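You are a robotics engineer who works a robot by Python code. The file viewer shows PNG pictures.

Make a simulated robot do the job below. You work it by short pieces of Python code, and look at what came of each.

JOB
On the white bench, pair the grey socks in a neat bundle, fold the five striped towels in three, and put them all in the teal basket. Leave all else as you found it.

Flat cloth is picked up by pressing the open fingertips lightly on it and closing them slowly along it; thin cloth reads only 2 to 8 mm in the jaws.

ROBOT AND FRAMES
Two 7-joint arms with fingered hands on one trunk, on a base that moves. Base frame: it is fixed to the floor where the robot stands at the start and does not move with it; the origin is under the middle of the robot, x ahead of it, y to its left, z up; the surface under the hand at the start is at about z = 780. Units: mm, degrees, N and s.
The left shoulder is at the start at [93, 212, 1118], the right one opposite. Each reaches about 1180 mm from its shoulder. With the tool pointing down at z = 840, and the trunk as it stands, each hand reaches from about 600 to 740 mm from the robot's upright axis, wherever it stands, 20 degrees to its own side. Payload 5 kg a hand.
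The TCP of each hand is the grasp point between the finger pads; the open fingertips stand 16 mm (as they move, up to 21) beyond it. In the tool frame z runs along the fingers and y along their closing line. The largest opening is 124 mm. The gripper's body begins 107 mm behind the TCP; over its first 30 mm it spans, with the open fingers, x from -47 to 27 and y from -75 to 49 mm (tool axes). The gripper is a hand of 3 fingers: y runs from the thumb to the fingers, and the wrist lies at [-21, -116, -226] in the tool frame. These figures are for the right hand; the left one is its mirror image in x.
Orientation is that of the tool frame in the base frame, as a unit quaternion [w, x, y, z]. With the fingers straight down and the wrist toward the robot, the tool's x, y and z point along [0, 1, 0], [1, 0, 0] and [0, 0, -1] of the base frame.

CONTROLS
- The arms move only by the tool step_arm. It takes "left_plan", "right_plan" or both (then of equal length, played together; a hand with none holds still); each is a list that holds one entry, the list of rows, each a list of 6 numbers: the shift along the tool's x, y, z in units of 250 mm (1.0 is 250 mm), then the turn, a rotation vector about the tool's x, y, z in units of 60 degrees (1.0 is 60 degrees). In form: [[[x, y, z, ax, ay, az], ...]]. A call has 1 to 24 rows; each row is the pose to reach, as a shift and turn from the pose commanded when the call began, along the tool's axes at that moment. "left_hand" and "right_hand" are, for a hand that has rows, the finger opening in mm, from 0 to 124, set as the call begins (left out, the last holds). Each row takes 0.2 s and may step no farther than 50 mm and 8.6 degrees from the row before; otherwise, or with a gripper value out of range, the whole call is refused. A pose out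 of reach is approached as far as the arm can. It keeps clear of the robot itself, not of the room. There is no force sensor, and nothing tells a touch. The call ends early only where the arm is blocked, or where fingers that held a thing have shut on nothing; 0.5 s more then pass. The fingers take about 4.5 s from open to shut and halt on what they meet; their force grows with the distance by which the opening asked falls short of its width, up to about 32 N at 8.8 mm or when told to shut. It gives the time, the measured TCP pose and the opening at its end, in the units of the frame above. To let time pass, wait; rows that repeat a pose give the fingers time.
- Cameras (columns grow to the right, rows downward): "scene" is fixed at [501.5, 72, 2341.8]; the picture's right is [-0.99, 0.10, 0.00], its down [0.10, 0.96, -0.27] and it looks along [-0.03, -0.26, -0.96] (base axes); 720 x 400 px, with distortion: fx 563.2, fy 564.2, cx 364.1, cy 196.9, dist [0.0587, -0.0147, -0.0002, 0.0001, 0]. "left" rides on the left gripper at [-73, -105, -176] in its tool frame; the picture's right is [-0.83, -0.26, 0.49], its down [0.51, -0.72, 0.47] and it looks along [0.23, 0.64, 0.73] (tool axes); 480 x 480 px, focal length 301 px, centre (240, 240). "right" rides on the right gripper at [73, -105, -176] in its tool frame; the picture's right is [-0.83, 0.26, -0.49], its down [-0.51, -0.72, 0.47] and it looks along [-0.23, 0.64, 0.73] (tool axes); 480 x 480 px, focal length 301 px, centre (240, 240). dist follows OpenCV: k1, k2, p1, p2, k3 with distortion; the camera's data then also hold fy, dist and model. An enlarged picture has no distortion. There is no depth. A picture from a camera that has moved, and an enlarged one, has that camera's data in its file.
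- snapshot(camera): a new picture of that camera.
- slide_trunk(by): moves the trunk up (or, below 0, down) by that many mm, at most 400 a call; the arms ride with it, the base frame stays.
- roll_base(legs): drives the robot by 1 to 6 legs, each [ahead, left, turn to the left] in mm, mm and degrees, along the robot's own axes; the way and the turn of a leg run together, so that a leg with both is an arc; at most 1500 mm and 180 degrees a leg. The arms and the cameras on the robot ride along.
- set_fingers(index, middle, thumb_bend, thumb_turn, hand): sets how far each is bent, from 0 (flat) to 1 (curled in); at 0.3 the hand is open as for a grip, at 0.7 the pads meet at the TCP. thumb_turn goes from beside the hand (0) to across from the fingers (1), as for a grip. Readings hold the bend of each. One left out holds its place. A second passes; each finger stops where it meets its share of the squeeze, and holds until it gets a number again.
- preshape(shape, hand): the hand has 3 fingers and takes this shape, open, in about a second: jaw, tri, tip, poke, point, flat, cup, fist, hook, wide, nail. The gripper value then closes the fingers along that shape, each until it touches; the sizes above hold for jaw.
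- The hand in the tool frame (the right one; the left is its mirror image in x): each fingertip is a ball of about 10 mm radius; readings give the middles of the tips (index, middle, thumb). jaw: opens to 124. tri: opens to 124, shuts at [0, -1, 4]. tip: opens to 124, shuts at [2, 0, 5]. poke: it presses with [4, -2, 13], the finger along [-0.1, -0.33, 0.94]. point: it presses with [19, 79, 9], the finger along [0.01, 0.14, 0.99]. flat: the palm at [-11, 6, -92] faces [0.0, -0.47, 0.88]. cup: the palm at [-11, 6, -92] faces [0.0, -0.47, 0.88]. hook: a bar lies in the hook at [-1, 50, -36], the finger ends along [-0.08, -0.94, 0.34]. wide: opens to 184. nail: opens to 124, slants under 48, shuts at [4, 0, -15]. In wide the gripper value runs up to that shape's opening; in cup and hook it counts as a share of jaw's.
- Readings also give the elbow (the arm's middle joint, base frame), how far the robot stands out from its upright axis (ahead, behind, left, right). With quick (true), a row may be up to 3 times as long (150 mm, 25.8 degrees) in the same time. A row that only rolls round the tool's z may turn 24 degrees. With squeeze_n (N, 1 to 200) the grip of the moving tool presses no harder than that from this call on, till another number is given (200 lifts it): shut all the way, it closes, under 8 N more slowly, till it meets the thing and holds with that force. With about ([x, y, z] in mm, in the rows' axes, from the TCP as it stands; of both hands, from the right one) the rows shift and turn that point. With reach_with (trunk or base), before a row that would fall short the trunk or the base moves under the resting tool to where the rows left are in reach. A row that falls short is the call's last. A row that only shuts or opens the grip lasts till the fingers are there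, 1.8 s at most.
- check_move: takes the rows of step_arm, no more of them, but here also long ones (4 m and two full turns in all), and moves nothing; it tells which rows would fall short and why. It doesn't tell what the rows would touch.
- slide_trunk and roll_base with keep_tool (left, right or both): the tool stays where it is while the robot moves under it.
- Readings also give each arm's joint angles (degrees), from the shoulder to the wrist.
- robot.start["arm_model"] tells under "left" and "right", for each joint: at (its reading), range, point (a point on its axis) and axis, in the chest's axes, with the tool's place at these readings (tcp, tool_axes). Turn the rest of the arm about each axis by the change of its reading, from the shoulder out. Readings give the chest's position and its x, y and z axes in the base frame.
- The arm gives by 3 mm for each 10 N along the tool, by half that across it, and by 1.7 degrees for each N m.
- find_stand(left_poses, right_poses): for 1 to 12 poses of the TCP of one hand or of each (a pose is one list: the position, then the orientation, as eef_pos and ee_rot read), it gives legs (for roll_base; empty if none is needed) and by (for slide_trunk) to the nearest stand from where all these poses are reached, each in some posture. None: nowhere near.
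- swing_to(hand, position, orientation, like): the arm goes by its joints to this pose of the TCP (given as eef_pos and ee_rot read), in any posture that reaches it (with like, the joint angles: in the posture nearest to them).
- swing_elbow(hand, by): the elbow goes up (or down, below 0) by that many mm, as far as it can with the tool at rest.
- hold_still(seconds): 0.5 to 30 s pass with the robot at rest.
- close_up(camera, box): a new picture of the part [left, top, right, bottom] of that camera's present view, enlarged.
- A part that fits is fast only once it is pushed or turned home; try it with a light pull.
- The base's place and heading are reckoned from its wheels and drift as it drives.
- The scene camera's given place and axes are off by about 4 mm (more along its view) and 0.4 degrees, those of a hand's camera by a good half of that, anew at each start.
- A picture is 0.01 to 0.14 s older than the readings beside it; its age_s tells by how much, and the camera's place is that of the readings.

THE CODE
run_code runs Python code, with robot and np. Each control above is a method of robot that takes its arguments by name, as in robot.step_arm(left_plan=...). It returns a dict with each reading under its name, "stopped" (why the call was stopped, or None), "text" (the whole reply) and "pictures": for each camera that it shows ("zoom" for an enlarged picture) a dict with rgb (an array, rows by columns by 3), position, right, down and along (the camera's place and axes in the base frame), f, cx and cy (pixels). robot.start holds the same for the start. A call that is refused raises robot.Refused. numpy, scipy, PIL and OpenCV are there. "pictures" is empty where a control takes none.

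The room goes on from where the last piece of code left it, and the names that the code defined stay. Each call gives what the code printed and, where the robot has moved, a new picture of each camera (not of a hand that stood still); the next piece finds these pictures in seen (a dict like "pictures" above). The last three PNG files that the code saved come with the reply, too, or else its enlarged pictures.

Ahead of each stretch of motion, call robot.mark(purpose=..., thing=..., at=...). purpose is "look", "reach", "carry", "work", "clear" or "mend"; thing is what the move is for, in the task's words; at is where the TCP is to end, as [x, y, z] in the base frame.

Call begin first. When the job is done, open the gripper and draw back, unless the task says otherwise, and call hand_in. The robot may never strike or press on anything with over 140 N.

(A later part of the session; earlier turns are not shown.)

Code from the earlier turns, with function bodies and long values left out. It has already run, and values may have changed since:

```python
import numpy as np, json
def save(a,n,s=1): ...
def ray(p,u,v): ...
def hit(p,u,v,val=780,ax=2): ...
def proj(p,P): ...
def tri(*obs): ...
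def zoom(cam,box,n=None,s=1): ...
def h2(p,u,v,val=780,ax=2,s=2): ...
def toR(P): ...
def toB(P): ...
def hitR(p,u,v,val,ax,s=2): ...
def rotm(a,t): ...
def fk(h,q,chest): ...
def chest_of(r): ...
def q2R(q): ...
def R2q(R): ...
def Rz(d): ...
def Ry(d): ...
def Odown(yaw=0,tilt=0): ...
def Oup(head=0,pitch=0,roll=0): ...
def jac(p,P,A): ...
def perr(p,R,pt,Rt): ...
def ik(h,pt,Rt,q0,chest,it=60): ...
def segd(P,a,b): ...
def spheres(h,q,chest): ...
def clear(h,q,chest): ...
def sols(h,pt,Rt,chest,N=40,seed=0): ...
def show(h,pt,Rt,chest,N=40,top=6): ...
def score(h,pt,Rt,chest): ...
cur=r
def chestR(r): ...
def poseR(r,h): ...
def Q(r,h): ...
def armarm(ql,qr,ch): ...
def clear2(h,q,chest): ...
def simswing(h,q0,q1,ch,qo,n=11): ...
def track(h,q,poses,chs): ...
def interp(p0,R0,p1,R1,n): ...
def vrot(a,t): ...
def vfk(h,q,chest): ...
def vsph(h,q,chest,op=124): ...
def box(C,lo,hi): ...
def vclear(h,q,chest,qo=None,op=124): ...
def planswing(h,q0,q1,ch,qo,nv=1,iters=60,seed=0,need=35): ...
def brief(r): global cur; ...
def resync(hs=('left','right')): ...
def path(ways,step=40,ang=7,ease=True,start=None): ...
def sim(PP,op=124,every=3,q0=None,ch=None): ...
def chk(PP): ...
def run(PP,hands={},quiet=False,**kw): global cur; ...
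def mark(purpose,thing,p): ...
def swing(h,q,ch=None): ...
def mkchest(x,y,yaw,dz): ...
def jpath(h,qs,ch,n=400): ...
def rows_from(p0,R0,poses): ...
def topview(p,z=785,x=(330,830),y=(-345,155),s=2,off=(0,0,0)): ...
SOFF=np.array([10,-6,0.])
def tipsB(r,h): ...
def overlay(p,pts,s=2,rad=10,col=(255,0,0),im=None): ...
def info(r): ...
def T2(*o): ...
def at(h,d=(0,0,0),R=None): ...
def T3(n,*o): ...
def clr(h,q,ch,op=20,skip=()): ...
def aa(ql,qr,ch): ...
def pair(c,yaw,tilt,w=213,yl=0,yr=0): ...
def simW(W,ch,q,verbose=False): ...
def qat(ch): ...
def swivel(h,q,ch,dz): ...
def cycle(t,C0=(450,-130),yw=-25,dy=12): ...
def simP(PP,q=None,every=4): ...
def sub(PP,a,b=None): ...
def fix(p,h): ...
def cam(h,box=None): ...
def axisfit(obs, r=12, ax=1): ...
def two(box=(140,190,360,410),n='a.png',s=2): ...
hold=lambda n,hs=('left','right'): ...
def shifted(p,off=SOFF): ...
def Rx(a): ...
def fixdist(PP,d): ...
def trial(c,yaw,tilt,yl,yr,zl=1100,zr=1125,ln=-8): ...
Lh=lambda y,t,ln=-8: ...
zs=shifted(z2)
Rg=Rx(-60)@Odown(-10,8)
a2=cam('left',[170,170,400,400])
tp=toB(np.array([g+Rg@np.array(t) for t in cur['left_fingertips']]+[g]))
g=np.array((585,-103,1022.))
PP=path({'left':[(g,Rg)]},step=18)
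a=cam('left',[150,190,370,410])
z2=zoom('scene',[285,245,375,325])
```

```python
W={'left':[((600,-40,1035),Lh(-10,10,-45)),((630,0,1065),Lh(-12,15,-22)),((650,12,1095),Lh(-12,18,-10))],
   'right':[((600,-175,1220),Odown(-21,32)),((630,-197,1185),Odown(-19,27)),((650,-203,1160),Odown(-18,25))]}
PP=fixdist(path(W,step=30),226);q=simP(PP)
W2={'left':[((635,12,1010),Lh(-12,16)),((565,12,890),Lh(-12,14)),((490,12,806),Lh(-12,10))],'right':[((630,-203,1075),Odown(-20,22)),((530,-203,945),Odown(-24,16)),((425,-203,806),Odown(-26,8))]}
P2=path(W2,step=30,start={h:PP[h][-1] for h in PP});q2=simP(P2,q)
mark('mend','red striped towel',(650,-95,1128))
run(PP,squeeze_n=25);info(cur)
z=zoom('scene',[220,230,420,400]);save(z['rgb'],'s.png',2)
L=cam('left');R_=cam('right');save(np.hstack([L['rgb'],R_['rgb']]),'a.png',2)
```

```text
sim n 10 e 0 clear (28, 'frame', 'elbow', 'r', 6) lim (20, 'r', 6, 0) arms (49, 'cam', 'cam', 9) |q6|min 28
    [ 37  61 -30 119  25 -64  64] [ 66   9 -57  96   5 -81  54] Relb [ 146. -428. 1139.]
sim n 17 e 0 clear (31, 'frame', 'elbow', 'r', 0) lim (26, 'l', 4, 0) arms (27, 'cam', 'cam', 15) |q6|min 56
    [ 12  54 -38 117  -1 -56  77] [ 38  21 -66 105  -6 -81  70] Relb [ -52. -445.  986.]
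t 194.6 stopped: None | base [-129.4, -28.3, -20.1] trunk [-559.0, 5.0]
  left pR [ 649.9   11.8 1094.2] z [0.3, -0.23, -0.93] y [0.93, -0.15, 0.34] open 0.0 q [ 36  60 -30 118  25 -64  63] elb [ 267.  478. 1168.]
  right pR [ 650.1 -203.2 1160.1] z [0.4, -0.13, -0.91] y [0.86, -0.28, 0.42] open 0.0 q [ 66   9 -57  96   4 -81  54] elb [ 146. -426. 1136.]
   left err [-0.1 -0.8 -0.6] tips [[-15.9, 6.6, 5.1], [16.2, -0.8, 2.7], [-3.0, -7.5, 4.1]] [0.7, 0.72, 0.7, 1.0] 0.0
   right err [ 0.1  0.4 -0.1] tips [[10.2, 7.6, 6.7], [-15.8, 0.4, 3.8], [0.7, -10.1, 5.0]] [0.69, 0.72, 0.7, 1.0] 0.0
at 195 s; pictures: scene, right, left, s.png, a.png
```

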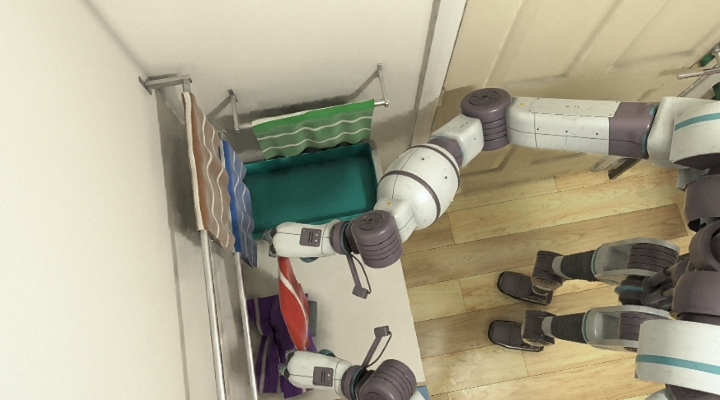

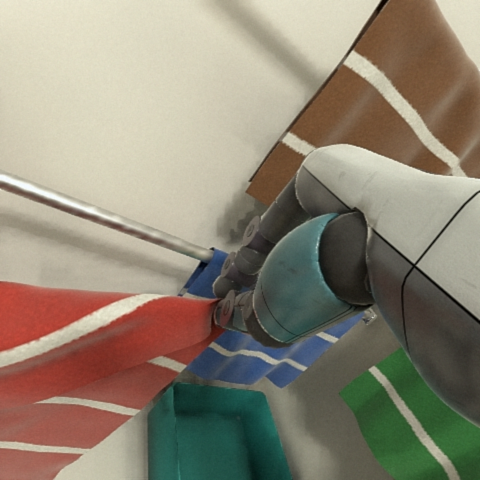

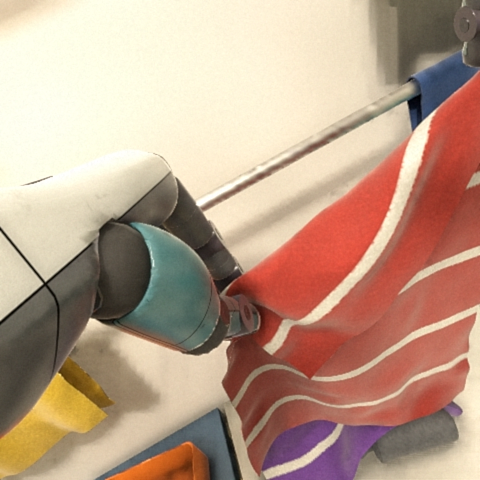

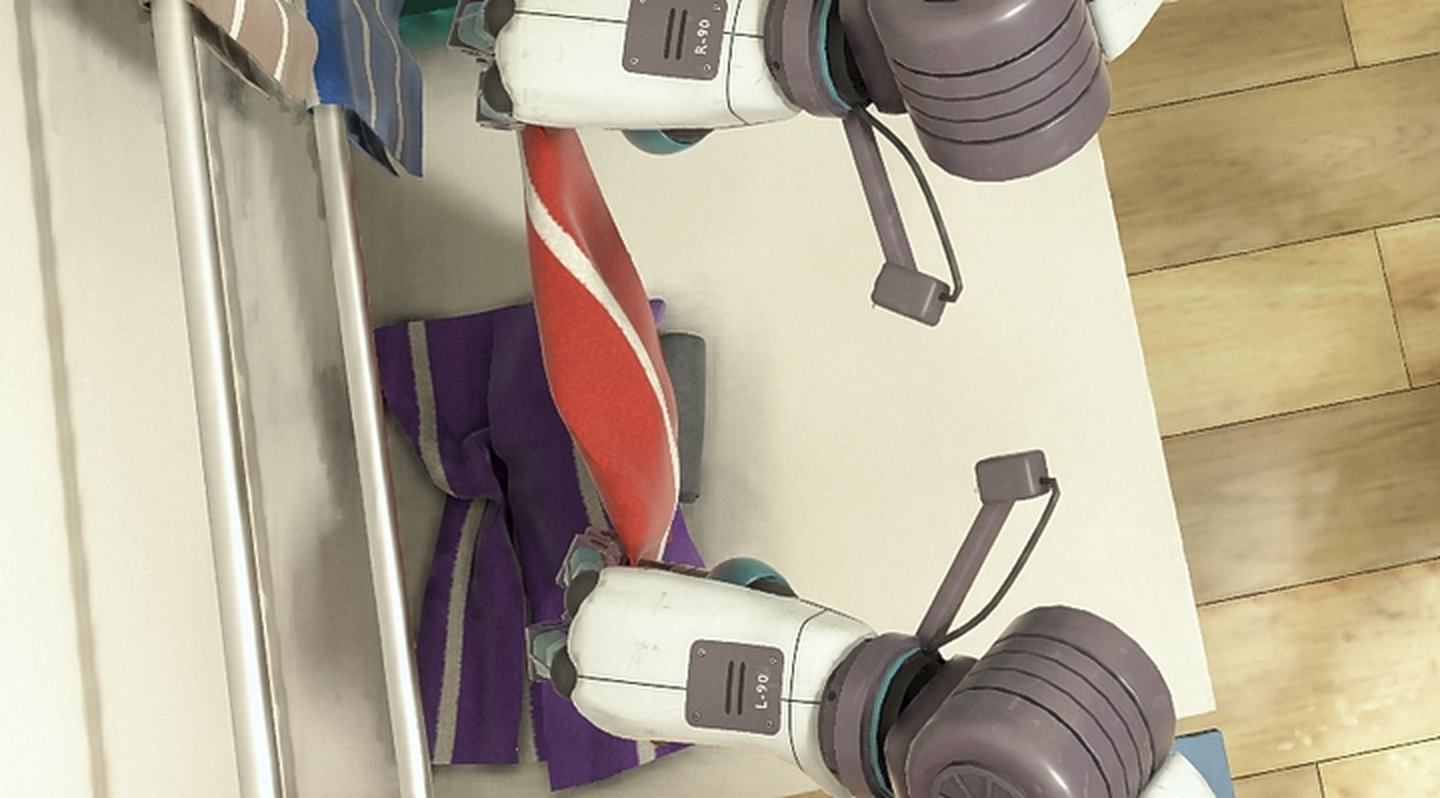

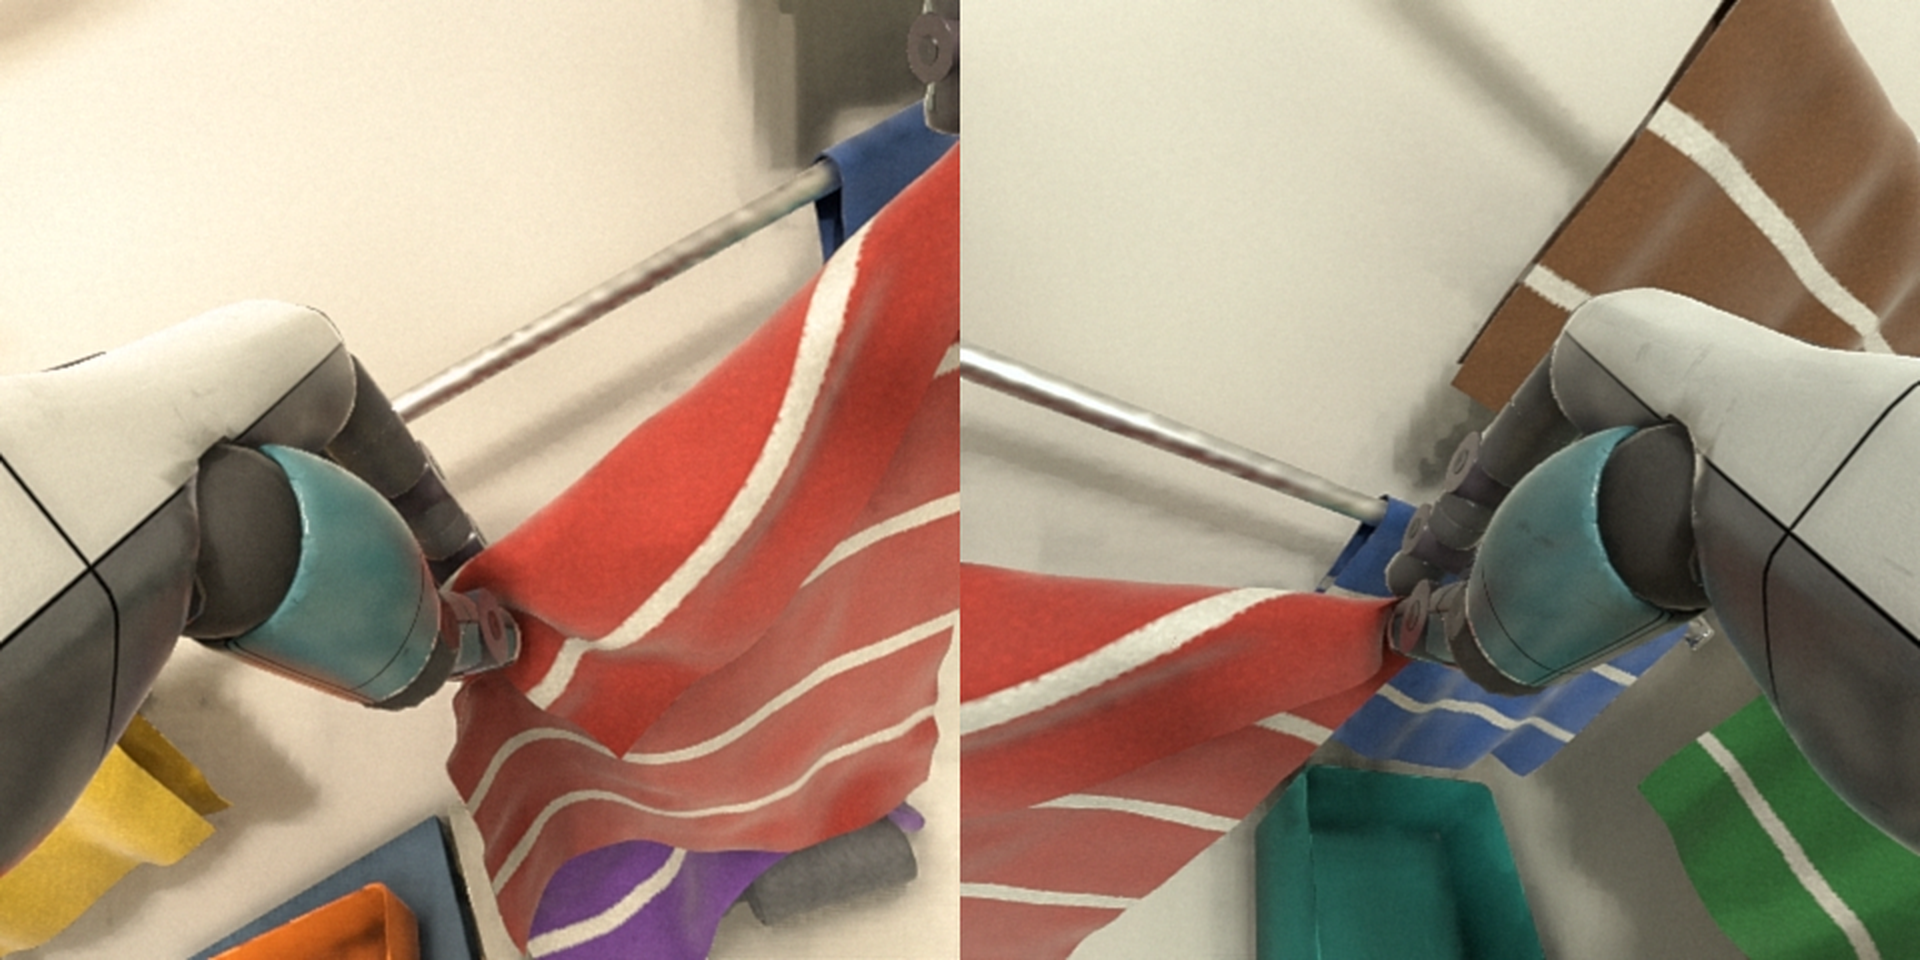

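```python
W2={'left':[((640,12,1005),Lh(-12,16)),((575,12,890),Lh(-12,14)),((505,12,808),Lh(-12,10))],'right':[((632,-200,1085),Odown(-20,22)),((535,-200,960),Odown(-24,16)),((415,-200,802),Odown(-26,8))]}
P2=path(W2,step=30);q2=simP(P2)
print([round(np.linalg.norm(a[0]-b[0])) for a,b in zip(P2['left'],P2['right'])])
mark('mend','red striped towel',(460,-94,805))
run(P2,squeeze_n=13);info(cur)
z=zoom('scene',[220,230,420,400]);save(topview(z,z=785,x=(340,830),y=(-330,140),s=2,off=SOFF),'t.png',1)
L=cam('left');R_=cam('right');save(np.hstack([L['rgb'],R_['rgb']]),'a.png',2)
```

```text
sim n 17 e 0 clear (33, 'frame', 'elbow', 'r', 0) lim (26, 'l', 4, 0) arms (27, 'cam', 'cam', 14) |q6|min 55
    [ 13  53 -37 116   0 -55  75] [ 37  22 -66 106  -7 -81  70] Relb [ -61. -444.  982.]
[226, 226, 226, 227, 227, 228, 228, 228, 227, 226, 225, 225, 225, 226, 227, 229, 230]
t 199.4 stopped: None | base [-129.4, -28.4, -20.1] trunk [-559.0, 5.0]
  left pR [504.9  12.2 807. ] z [0.17, -0.17, -0.97] y [0.96, -0.18, 0.2] open 0.0 q [ 13  53 -37 116   0 -55  75] elb [ 167.  484. 1075.]
  right pR [ 414.4 -200.8  801.9] z [0.12, -0.06, -0.99] y [0.89, -0.43, 0.14] open 0.0 q [ 37  22 -66 106  -7 -81  70] elb [ -61. -443.  982.]
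   left err [-0.1  0.2 -1. ] tips [[-8.7, 10.6, 6.6], [13.8, 1.6, 4.1], [-2.5, -7.6, 4.0]] [0.67, 0.72, 0.7, 1.0] 0.0
   right err [-0.6 -0.8 -0.1] tips [[8.2, 7.8, 6.7], [-15.4, 0.9, 3.9], [0.8, -9.4, 3.9]] [0.67, 0.72, 0.7, 1.0] 0.0
at 199 s; pictures: scene, right, left, t.png, a.png
```

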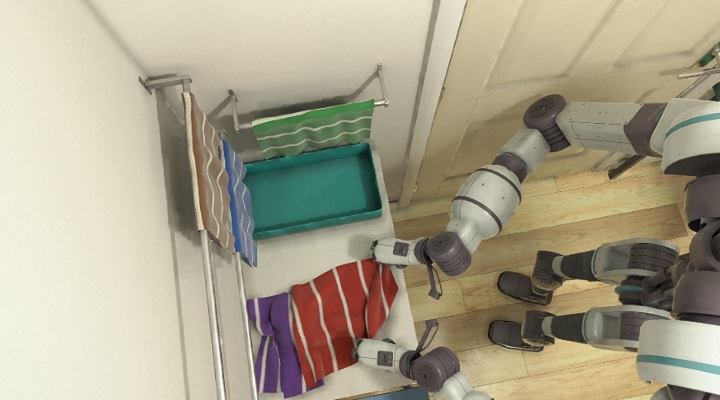

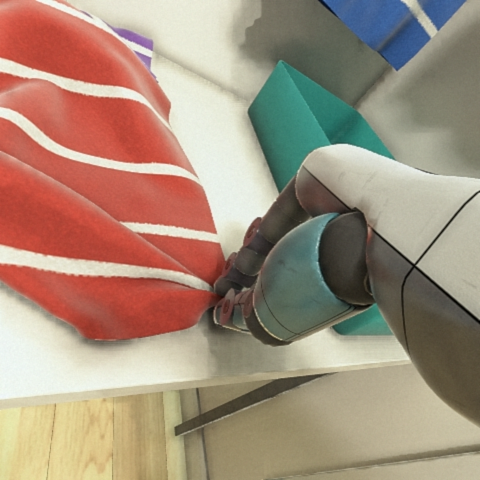

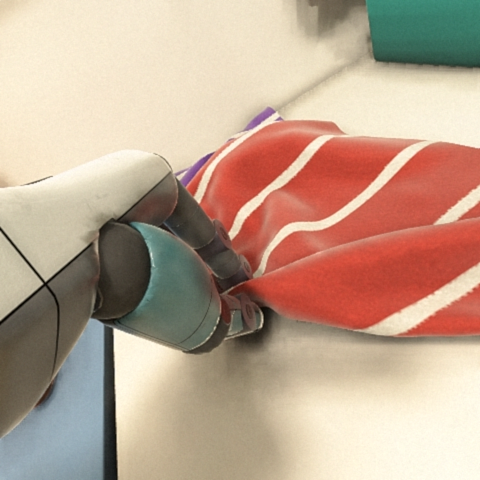

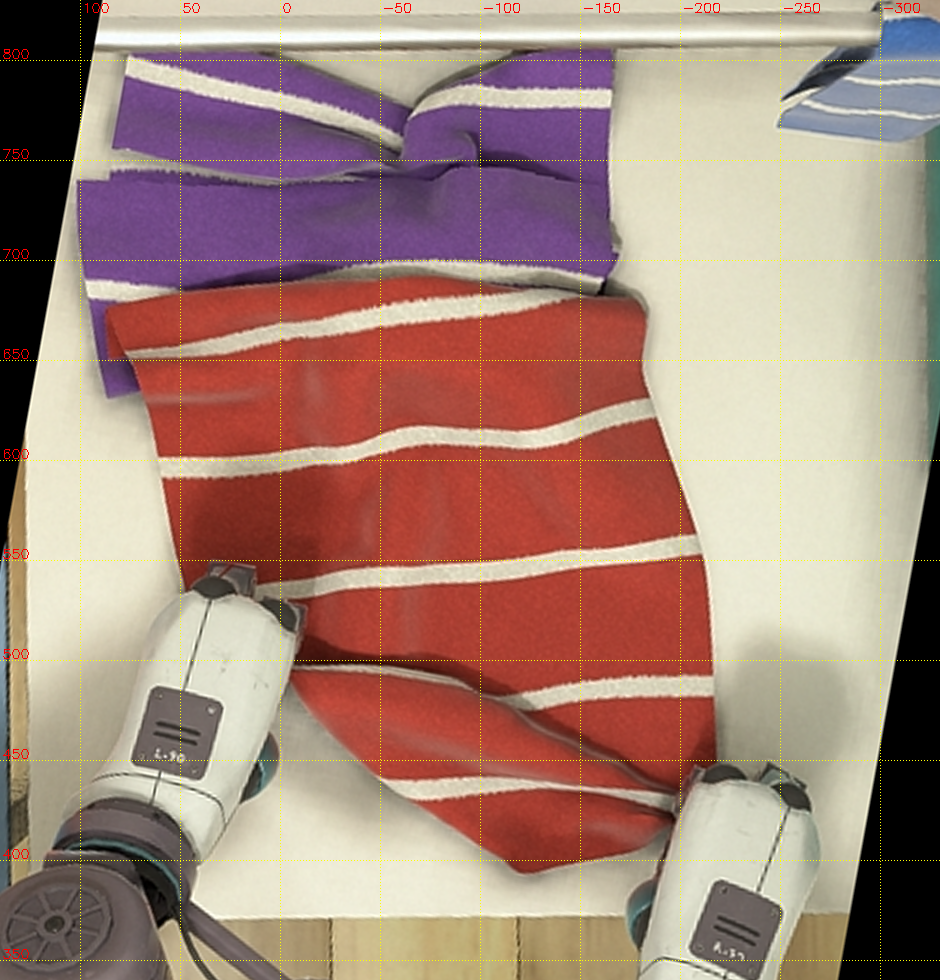

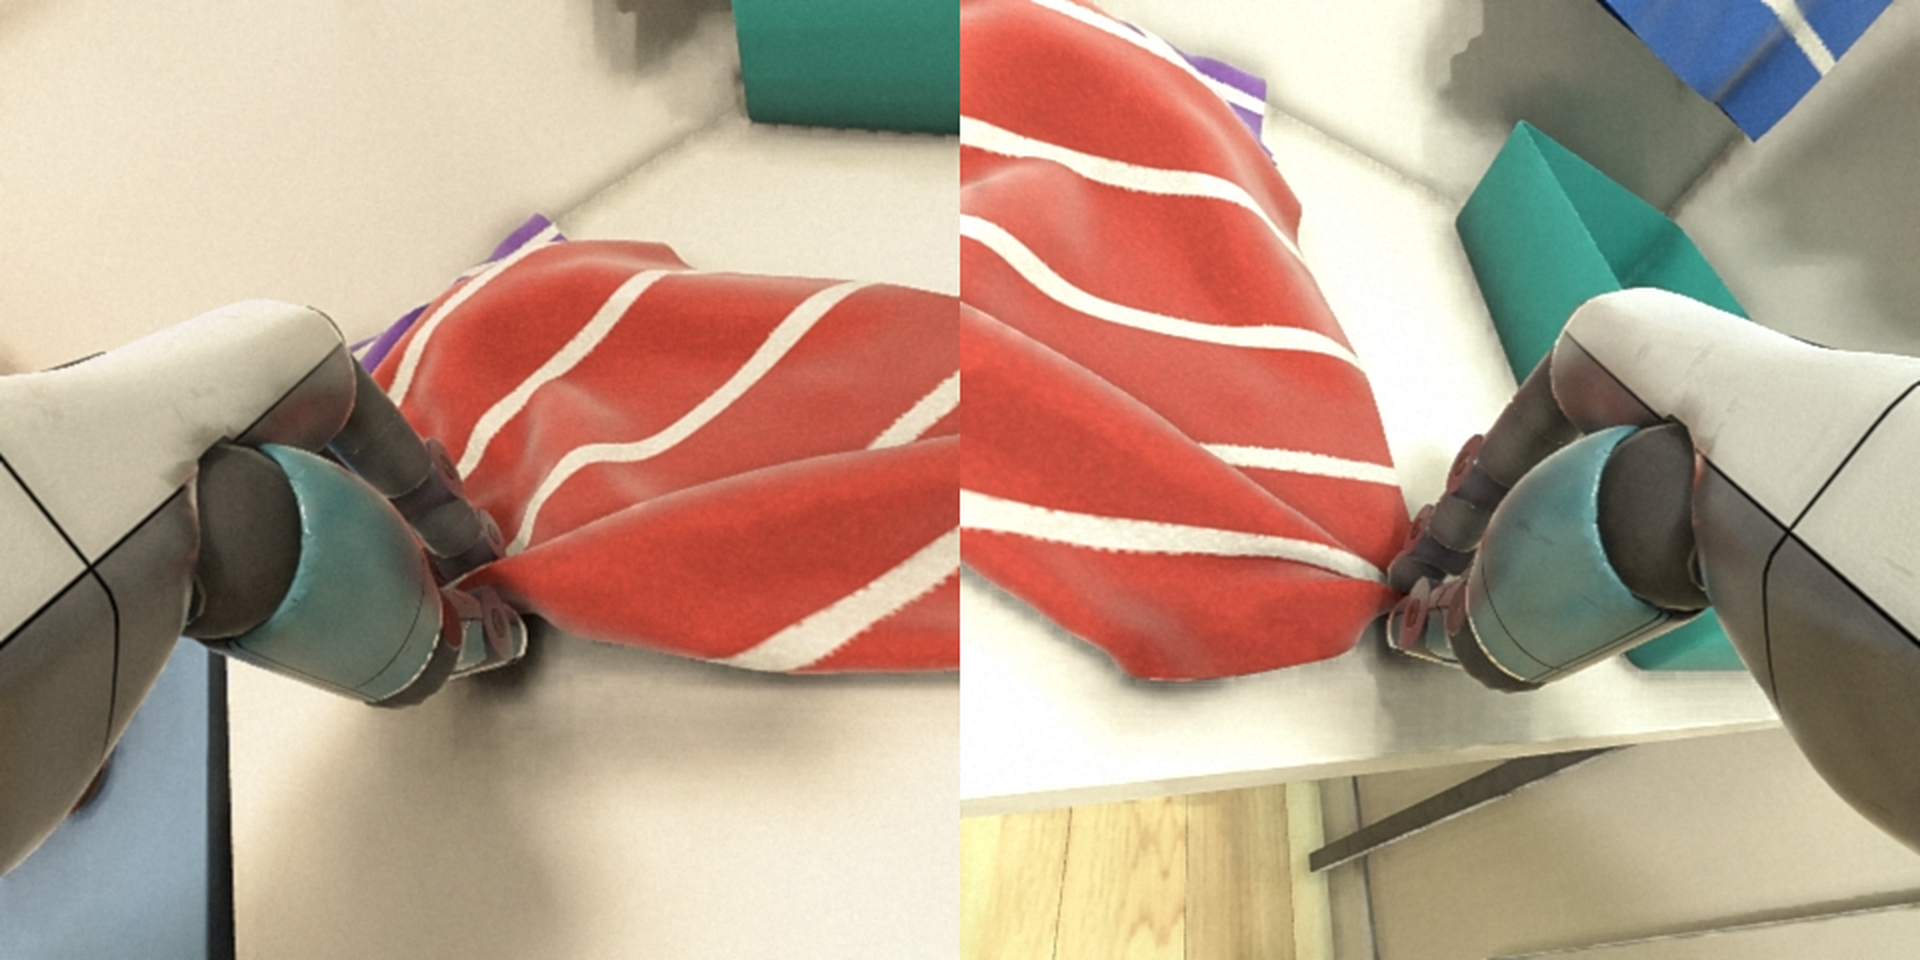

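```python
for n,(u,v) in dict(s2=(1395,475),s2in=(1230,455),s3=(1362,367),s1=(1380,572)).items(): print(n,hitR(R_,u-960,v,778,2))
for yaw in (-5,-12,-18):
    Rr=Odown(yaw,3)
    PP=path({'right':[((415,-203,822),Odown(-24,8)),((480,-192,822),Rr),((492,-188,790),Rr)]},step=25);simP(PP)
```

```text
s2 [ 487.5 -209.6  778. ]
s2in [ 480.8 -135.7  778. ]
s3 [ 554.3 -201.9  778. ]
s1 [ 436.5 -193.9  778. ]
sim n 7 e 0 clear (10, 'wallY', 'elbow', 'r', 3) lim (34, 'r', 6, 0) arms (33, 'cam', 'cam', 0) |q6|min 64
    [ 13  53 -37 116   0 -55  75] [ 46  20 -68  94  13 -64  50] Relb [   3. -456. 1021.]
sim n 7 e 0 clear (20, 'wallY', 'elbow', 'r', 2) lim (34, 'r', 6, 0) arms (33, 'cam', 'cam', 0) |q6|min 69
    [ 13  53 -37 116   0 -55  75] [ 45  18 -67  94   8 -69  56] Relb [   3. -441. 1011.]
sim n 7 e 0 clear (23, 'wallY', 'elbow', 'r', 1) lim (34, 'r', 6, 0) arms (33, 'cam', 'cam', 0) |q6|min 73
    [ 13  53 -37 116   0 -55  75] [ 44  16 -66  93   5 -73  61] Relb [   4. -427. 1003.]
at 199 s; pictures: none, as the robot has not moved
```

```python
Rr=Odown(-11,3)
PP=path({'right':[((420,-203,828),Odown(-24,8)),((482,-187,826),Rr),((492,-183,808),Rr),((492,-183,792),Rr)]},step=20);simP(PP)
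mark('reach','red striped towel, right edge at a third',(492,-183,792))
H=hold(3,('right',));run({'right':H['right']+PP['right']},hands={'right':44});info(cur);print(toR(tipsB(cur,'right')))
b=cam('right',[120,190,340,410]);save(b['rgb'],'a.png',2)
```

```text
sim n 9 e 0 clear (21, 'wallY', 'elbow', 'r', 2) lim (33, 'r', 6, 1) arms (31, 'cam', 'cam', 0) |q6|min 69
    [ 13  53 -37 116   0 -55  75] [ 45  18 -67  94   9 -69  55] Relb [   4. -440. 1012.]
t 203.1 stopped: None | base [-129.4, -28.4, -20.1] trunk [-559.0, 5.0]
  left pR [504.6  12.3 807.3] z [0.17, -0.17, -0.97] y [0.96, -0.18, 0.2] open 0.0 q [ 13  53 -37 116   1 -55  75] elb [ 167.  484. 1075.]
  right pR [ 492.  -183.3  795. ] z [0.05, -0.01, -1.0] y [0.98, -0.19, 0.05] open 43.3 q [ 45  18 -67  94   9 -69  55] elb [   7. -441. 1013.]
   left err [-0.4  0.3 -0.7] tips [[-8.7, 10.6, 6.6], [13.8, 1.6, 4.1], [-2.5, -7.6, 4.0]] [0.67, 0.72, 0.7, 1.0] 0.0
   right err [ 0.  -0.3  3. ] tips [[8.7, 31.7, 4.8], [-16.6, 30.9, 4.1], [-0.5, -33.5, 2.7]] [0.56, 0.56, 0.56, 1.0] 43.3
[[ 525.  -180.8  791.7]
 [ 519.4 -205.5  792.4]
 [ 459.2 -177.5  790.7]]
at 203 s; pictures: scene, right, a.png
```

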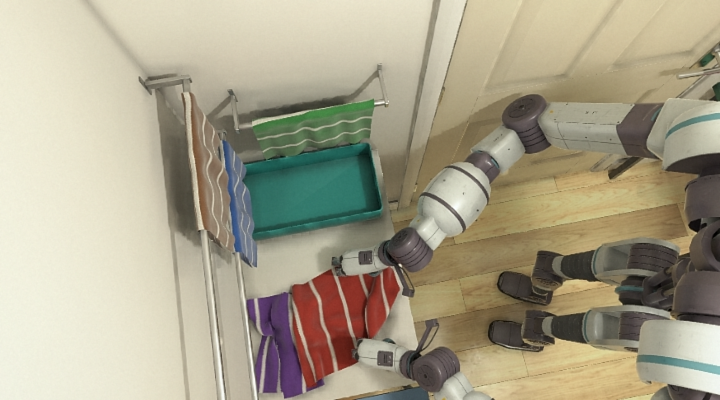

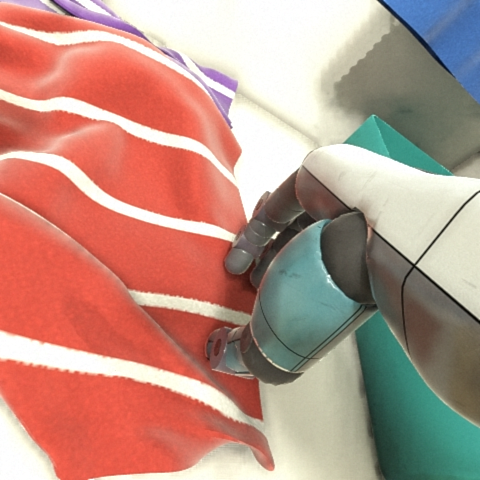

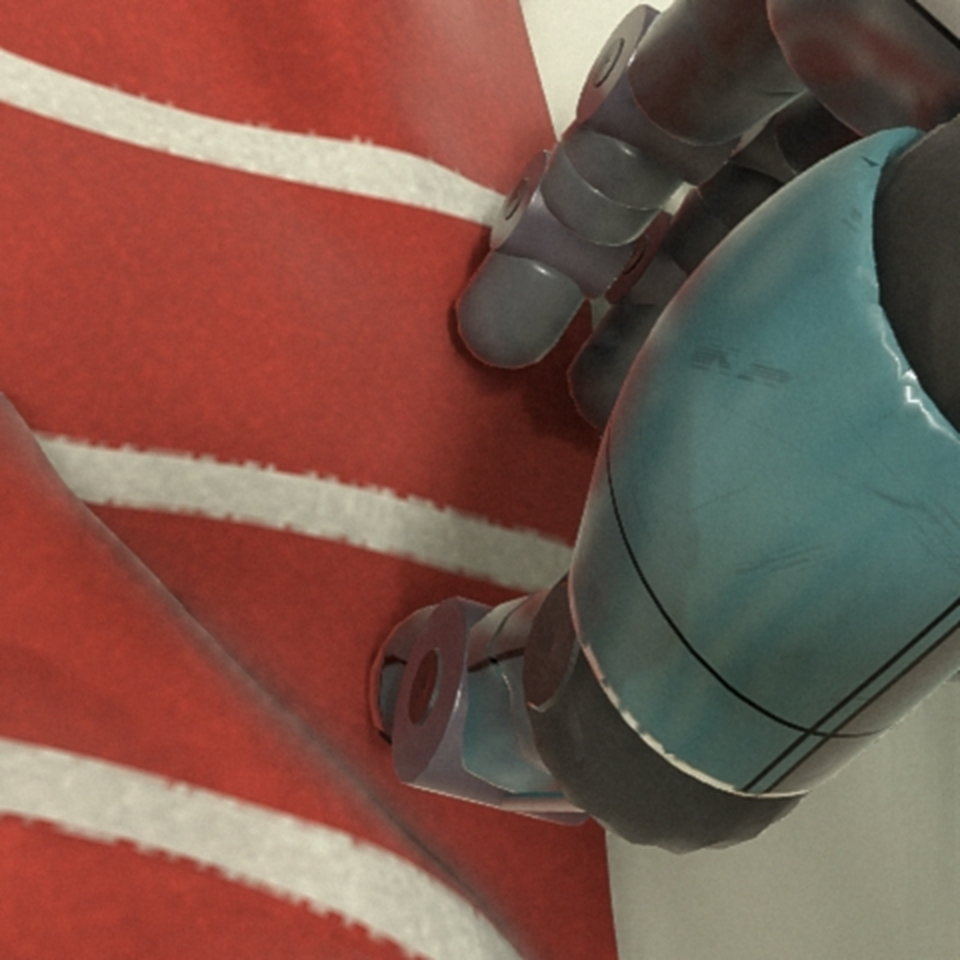

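```python
mark('work','red striped towel',(492,-183,825))
p=np.array((492,-183,793.))
run({'right':[(p,Rr)]*10},hands={'right':0},squeeze_n=13,quiet=True);info(cur)
run({'right':[(p+[0,0,d],Rr) for d in (3,7,13,21,32)],'left':[at('left',(0,0,d)) for d in (1,3,7,13,22)]});info(cur)
two()
```

```text
left err [ 0.   0.2 -0.2] tips [[-8.7, 10.6, 6.6], [13.8, 1.6, 4.1], [-2.5, -7.6, 4.0]] [0.67, 0.72, 0.7, 1.0] 0.0
   right err [-0.3  0.2  1.6] tips [[9.0, 4.2, 5.1], [-15.9, 2.0, 5.1], [-0.9, -8.1, 4.2]] [0.7, 0.71, 0.7, 1.0] 0.0
t 207.0 stopped: None | base [-129.4, -28.4, -20.1] trunk [-559.0, 5.0]
  left pR [505.4  12.2 829.5] z [0.17, -0.17, -0.97] y [0.96, -0.18, 0.2] open 0.0 q [ 14  54 -36 118   2 -57  74] elb [ 173.  489. 1083.]
  right pR [ 491.8 -183.2  825.5] z [0.05, -0.01, -1.0] y [0.98, -0.19, 0.05] open 0.0 q [ 47  18 -67  97  10 -72  55] elb [  12. -448. 1021.]
   left err [ 0.4  0.2 -0.5] tips [[-8.7, 10.6, 6.6], [13.8, 1.6, 4.1], [-2.5, -7.6, 4.0]] [0.67, 0.72, 0.7, 1.0] 0.0
   right err [-0.2 -0.2  0.5] tips [[8.1, 3.9, 4.9], [-16.1, 5.0, 4.5], [-2.9, -9.3, 3.8]] [0.69, 0.71, 0.7, 1.0] 0.0
at 207 s; pictures: scene, right, left, a.png
```

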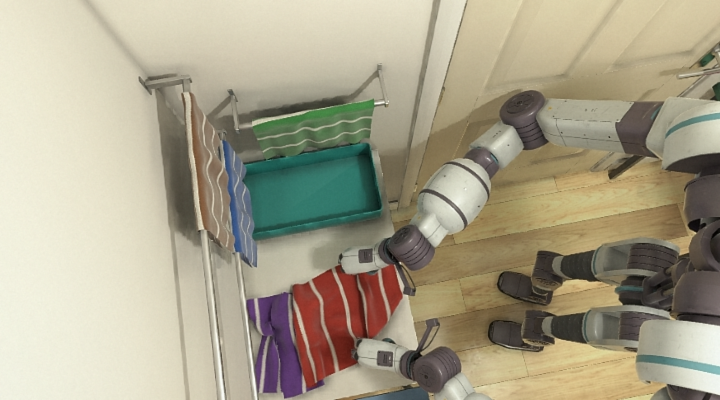

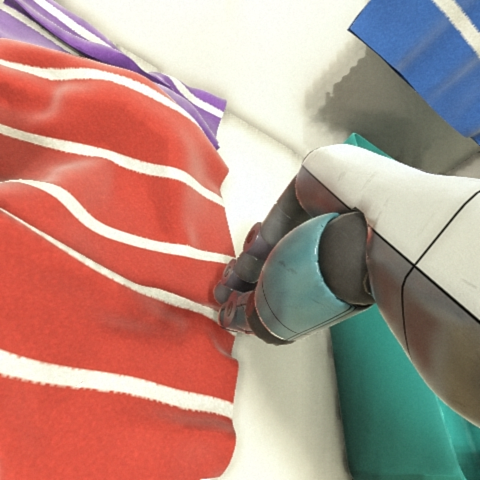

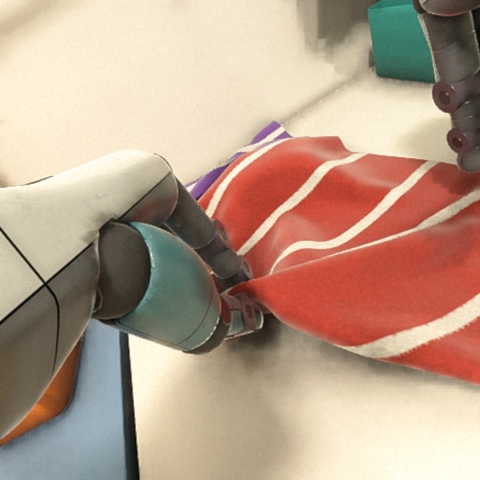

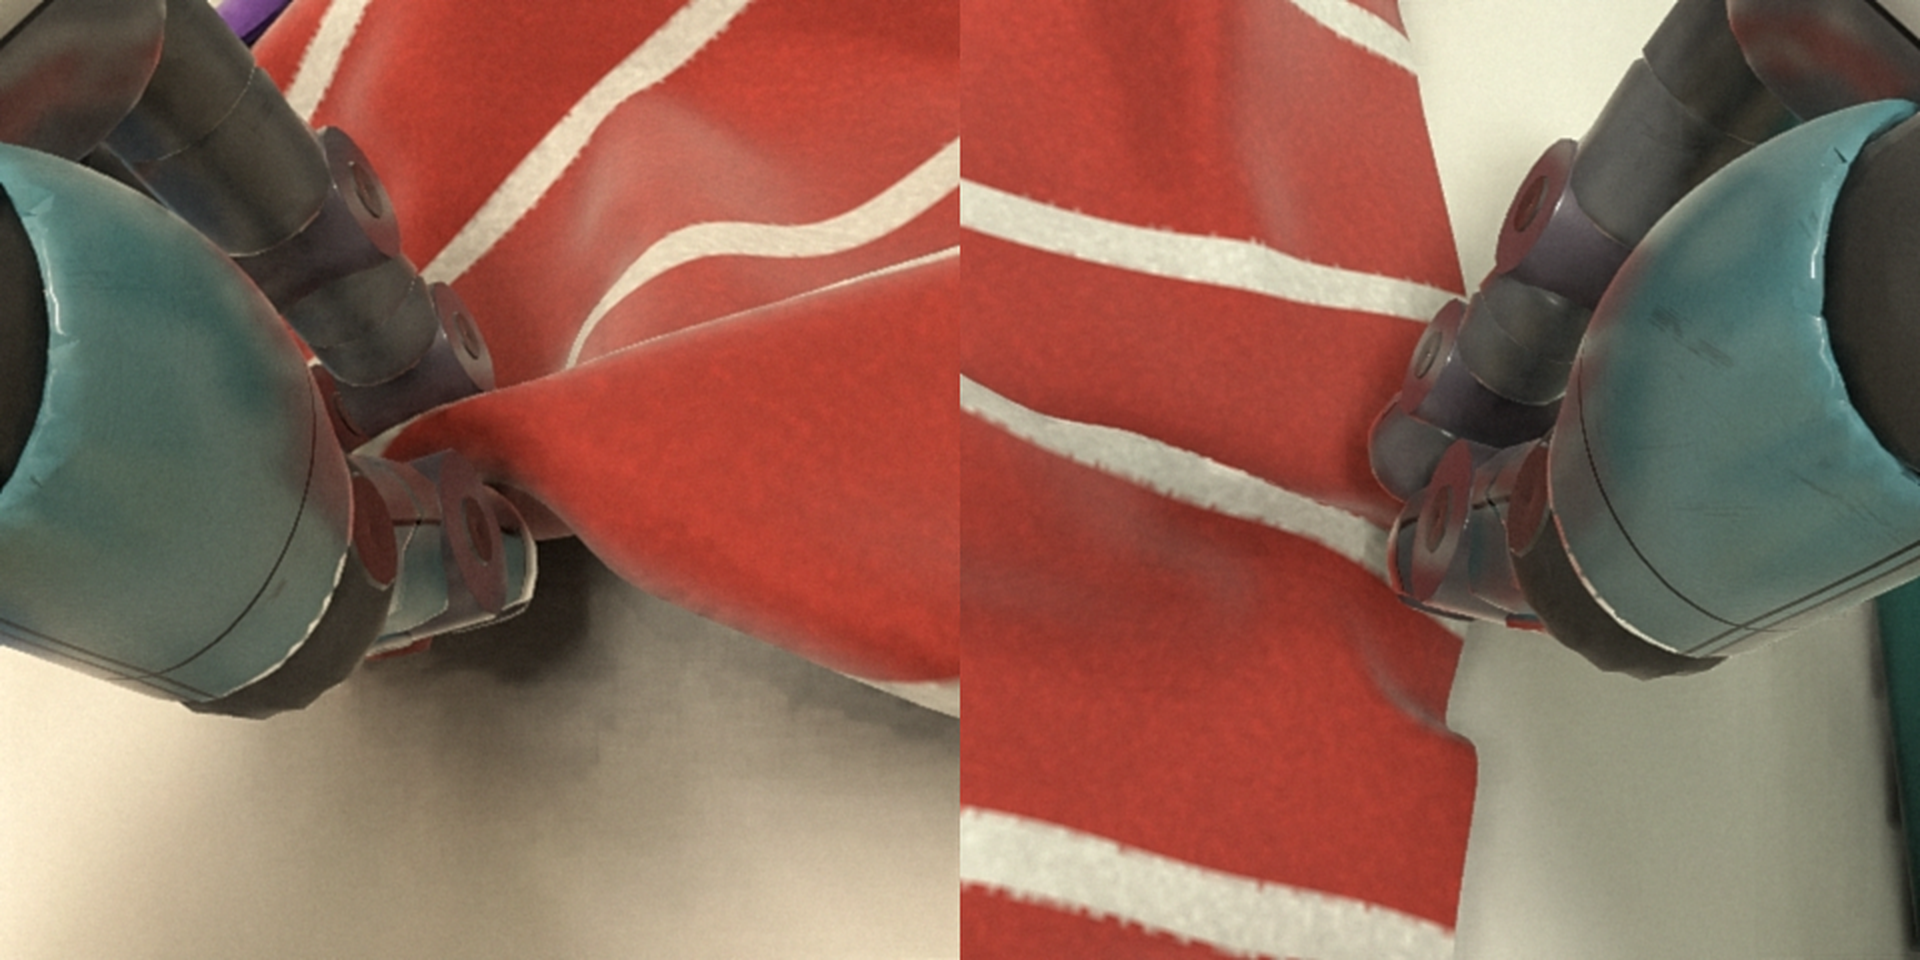

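```python
R2=cam('right');save(R2['rgb'],'a.png',2)
z=zoom('scene',[260,230,420,400]);save(topview(z,z=785,x=(340,700),y=(-280,100),s=3,off=SOFF),'t.png',1)
for n,(u,v) in dict(s4=(448,403),s3=(462,520),s2=(462,650),s1=(466,820)).items(): print(n,hitR(R2,u,v,779,2))
```

```text
s4 [ 627.3 -179.7  779. ]
s3 [ 556.7 -196.2  779. ]
s2 [ 493.1 -203.1  779. ]
s1 [ 431.3 -211.5  779. ]
at 210 s; pictures: a.png, t.png
```

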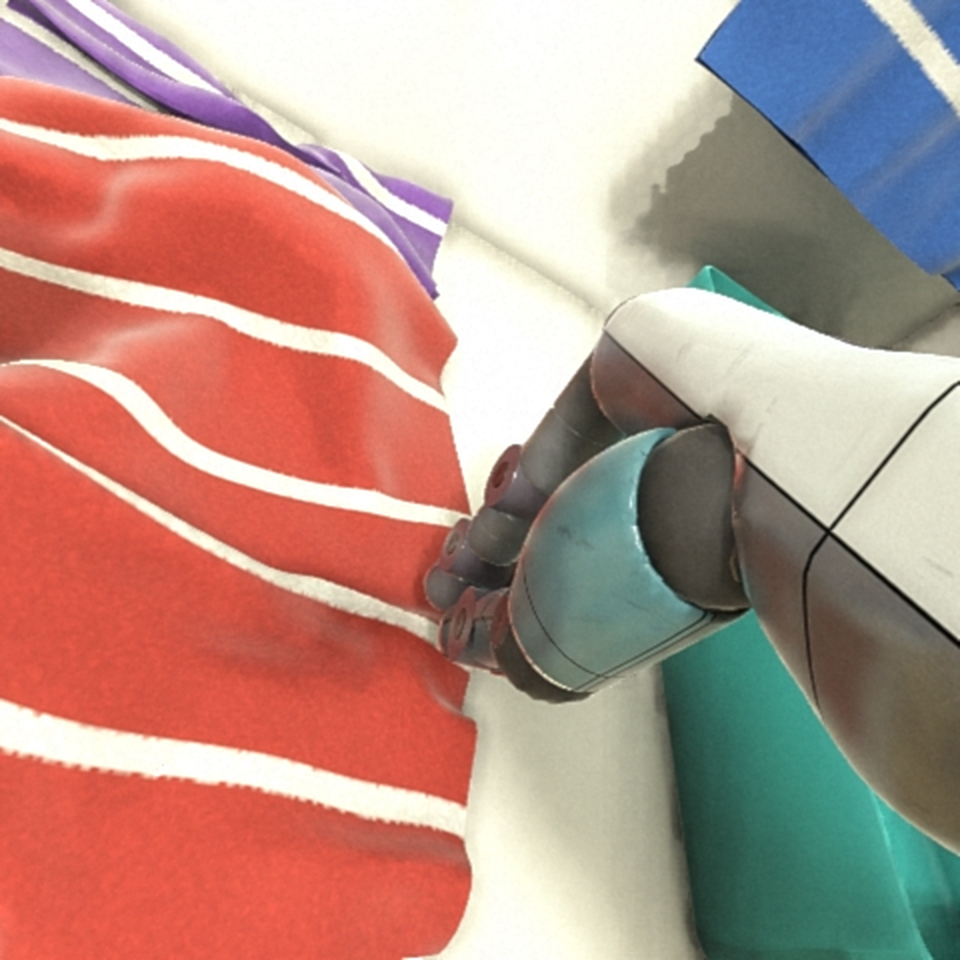

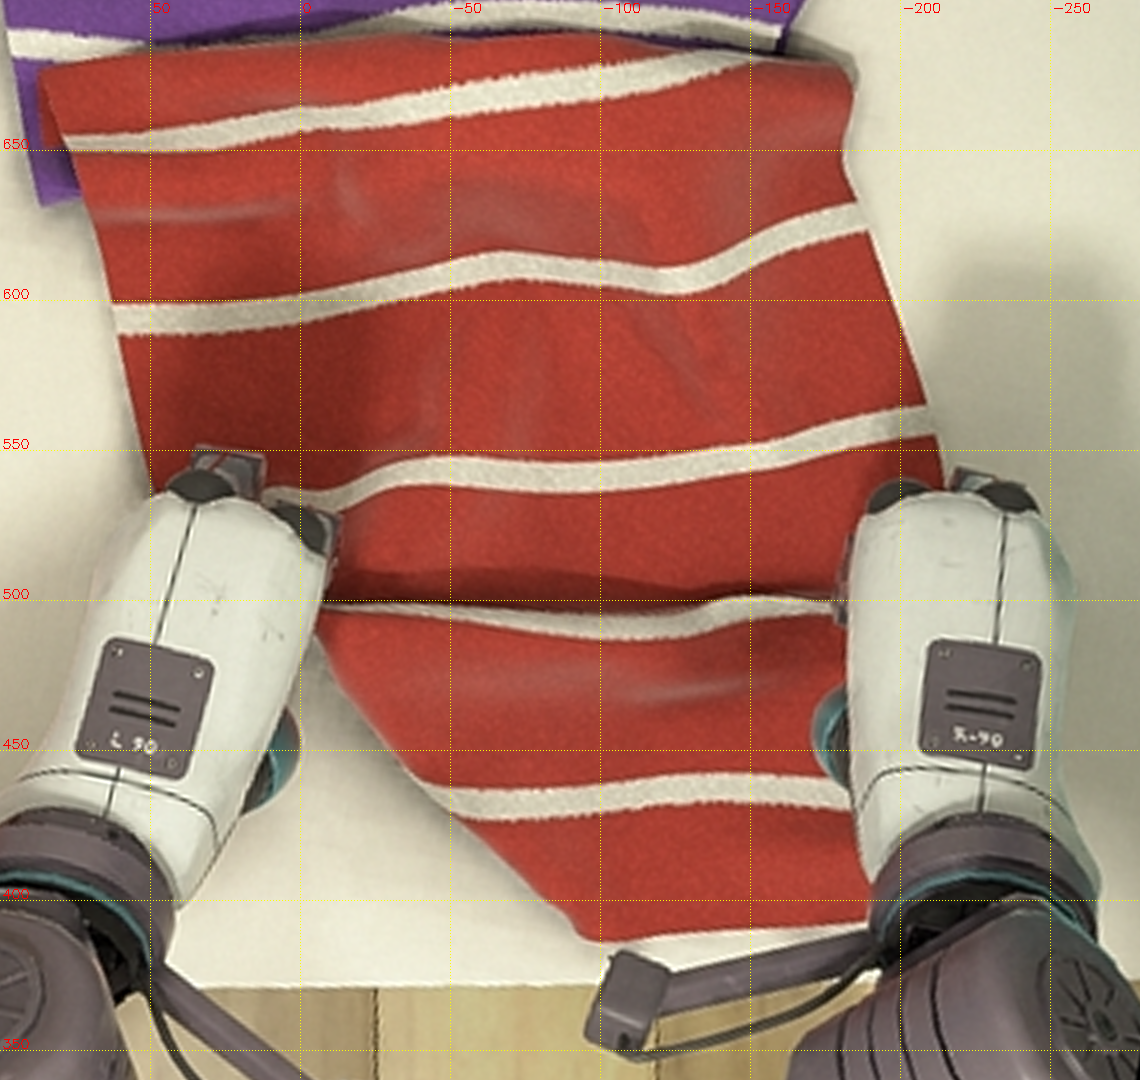

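```python
for (u,v,X) in [(430,630,494),(330,597,495),(270,577,492),(200,535,488),(100,480,488),(20,432,490),(300,490,545),(200,462,540),(100,378,541),(440,808,432),(300,790,433)]:
    print((u,v),hitR(R2,u,v,X,0))
print(robot.start['text'][:600] if 'text' in robot.start else '')
import glob,os
print(sorted(os.listdir('/workdir/runs/start0'))[-30:])
```

```text
(430, 630) [ 494.  -184.3  786. ]
(330, 597) [ 495.  -142.   785.1]
(270, 577) [ 492.  -117.9  792. ]
(200, 535) [488.  -91.5 812.9]
(100, 480) [488.  -62.2 825.1]
(20, 432) [490.  -41.8 831.7]
(300, 490) [ 545.  -120.9  771.5]
(200, 462) [540.  -80.3 772.4]
(100, 378) [541.  -41.  798.4]
(440, 808) [ 432.  -196.7  786.7]
(300, 790) [ 433.  -152.9  766.3]
time_s: 0.0
left_eef_pos: [599.4, -41.9, 979.2]
left_ee_rot: [0.0, 0.706, 0.708, 0.004]
left_opening: 123.6
left_shape: jaw
left_bend: [0.3, 0.3, 0.3, 0.97]
left_fingertips: [[-8.9, 70.9, 4.6], [15.8, 71.7, 5.0], [-0.1, -72.7, 1.6]]
left_joint angles: [134.2, 30.0, -87.2, 128.9, 64.4, -96.4, 97.0]
left_elbow: [519.0, 420.0, 1192.9]
right_eef_pos: [505.5, -450.3, 1448.2]
right_ee_rot: [0.002, 0.706, 0.708, -0.002]
right_opening: 123.6
right_shape: jaw
right_bend: [0.3, 0.3, 0.3, 0.97]
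right_fingertips: [[8.8, 71.1, 4.5], [-16.1, 72.3, 5.1], [0.1, -72.0, 1.7]]
right_joint angles: [168.8, -18.8, 
['.new', '.shown', 'a.png', 'b.png', 'c.png', 'd.png', 'now.json', 'pics', 'printed.txt', 's.png', 's0.png', 't.png', 'tv.png', 'z0.png', 'z4.png', 'z5.png', 'z6.png', 'z7.png', 'za.png', 'zb.png', 'zc.png', 'zd.png', 'ze.png', 'zf.png', 'zg.png', 'zh.png', 'zi.png', 'zj.png', 'zk.png', 'zl.png']
at 210 s; pictures: none, as the robot has not moved
```

```python
mark('mend','red striped towel, right edge at a third',(495,-179,795))
Rr=Odown(-8,2);p=np.array((495,-179,795.))
run({'right':[(p+[0,0,d],Rr) for d in (30,29,27,24,20,16,12,8,5,2,0)]},hands={'right':60});info(cur);print(toR(tipsB(cur,'right')))
b0=cam('right',[100,190,340,430]);save(b0['rgb'],'a.png',2)
```

```text
t 212.4 stopped: None | base [-129.4, -28.4, -20.1] trunk [-559.0, 5.0]
  left pR [505.5  12.1 829.6] z [0.17, -0.17, -0.97] y [0.96, -0.18, 0.2] open 0.0 q [ 14  54 -36 118   2 -57  74] elb [ 173.  489. 1083.]
  right pR [ 494.1 -179.4  795.2] z [0.03, -0.01, -1.0] y [0.99, -0.14, 0.03] open 60.9 q [ 46  18 -67  93  12 -68  52] elb [  10. -443. 1017.]
   left err [ 0.5  0.1 -0.4] tips [[-8.7, 10.6, 6.6], [13.8, 1.6, 4.1], [-2.5, -7.6, 4.0]] [0.67, 0.72, 0.7, 1.0] 0.0
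   right err [-0.9 -0.4  0.2] tips [[9.3, 39.3, 5.1], [-16.0, 40.3, 5.4], [-0.1, -40.5, 4.7]] [0.5, 0.51, 0.51, 1.0] 60.9
[[ 534.5 -175.7  791.4]
 [ 532.  -200.9  791.2]
 [ 454.2 -173.9  789.1]]
at 212 s; pictures: scene, right, a.png
```

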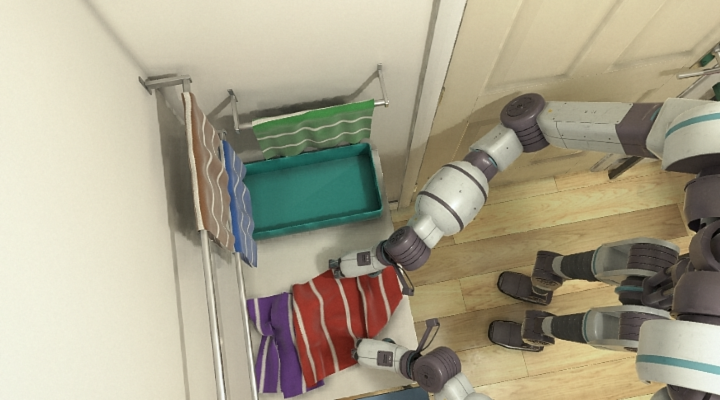

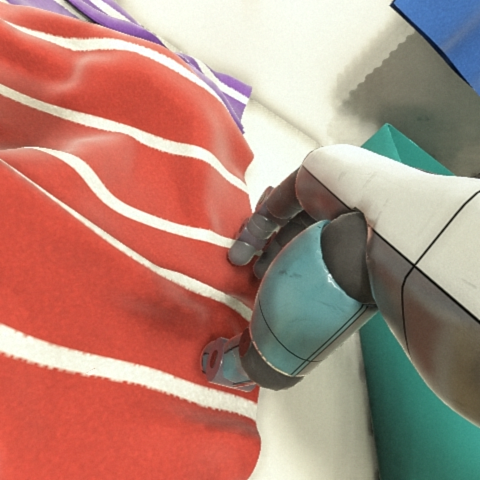

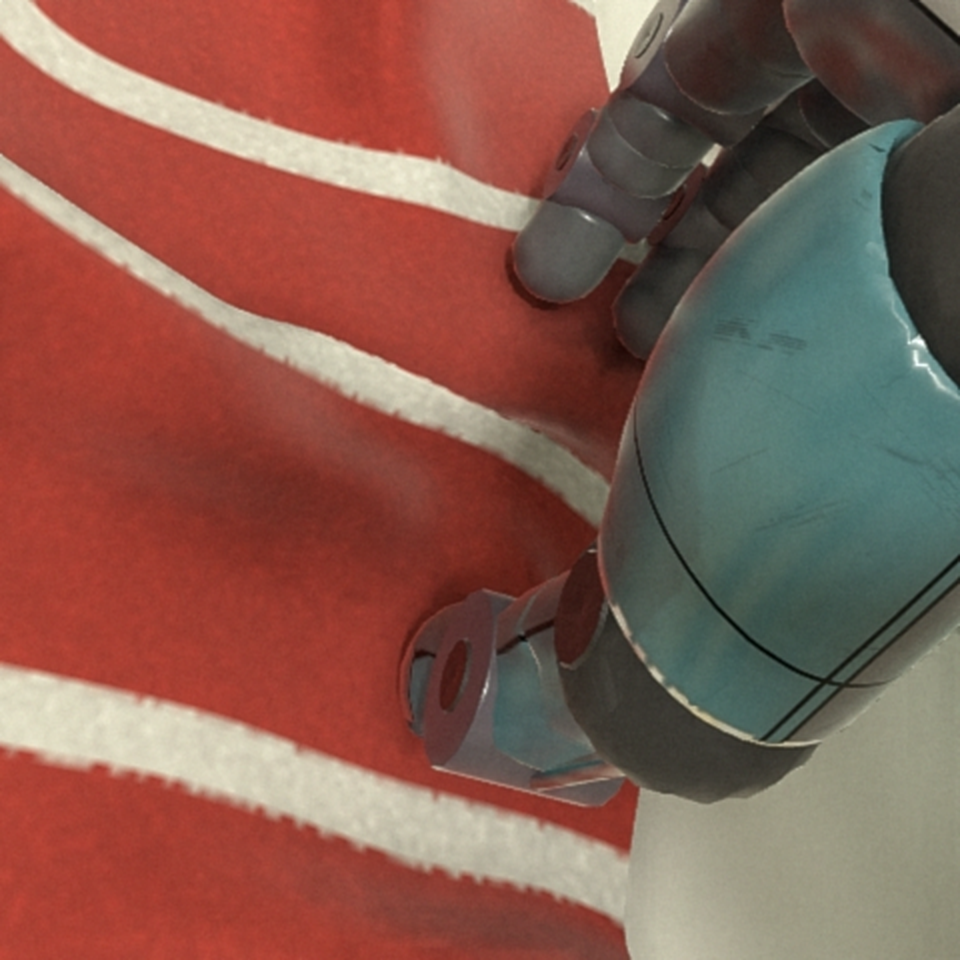

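```python
p=np.array((495,-179,793.7))
r=run({'right':[(p,Rr)]*8},hands={'right':0},squeeze_n=4,quiet=True);info(cur);print(cur['time_s'])
b=cam('right',[100,190,340,430]);save(np.hstack([b0['rgb'],b['rgb']]),'a.png',2)
```

```text
left err [ 0.   0.2 -0.6] tips [[-8.7, 10.6, 6.6], [13.8, 1.6, 4.1], [-2.5, -7.6, 4.0]] [0.67, 0.72, 0.7, 1.0] 0.0
   right err [-0.6 -0.3  0.8] tips [[8.6, 16.6, 5.9], [-15.6, 15.9, 4.3], [-0.3, -20.8, 4.2]] [0.66, 0.67, 0.64, 1.0] 15.8
214.4
at 214 s; pictures: scene, right, a.png
```

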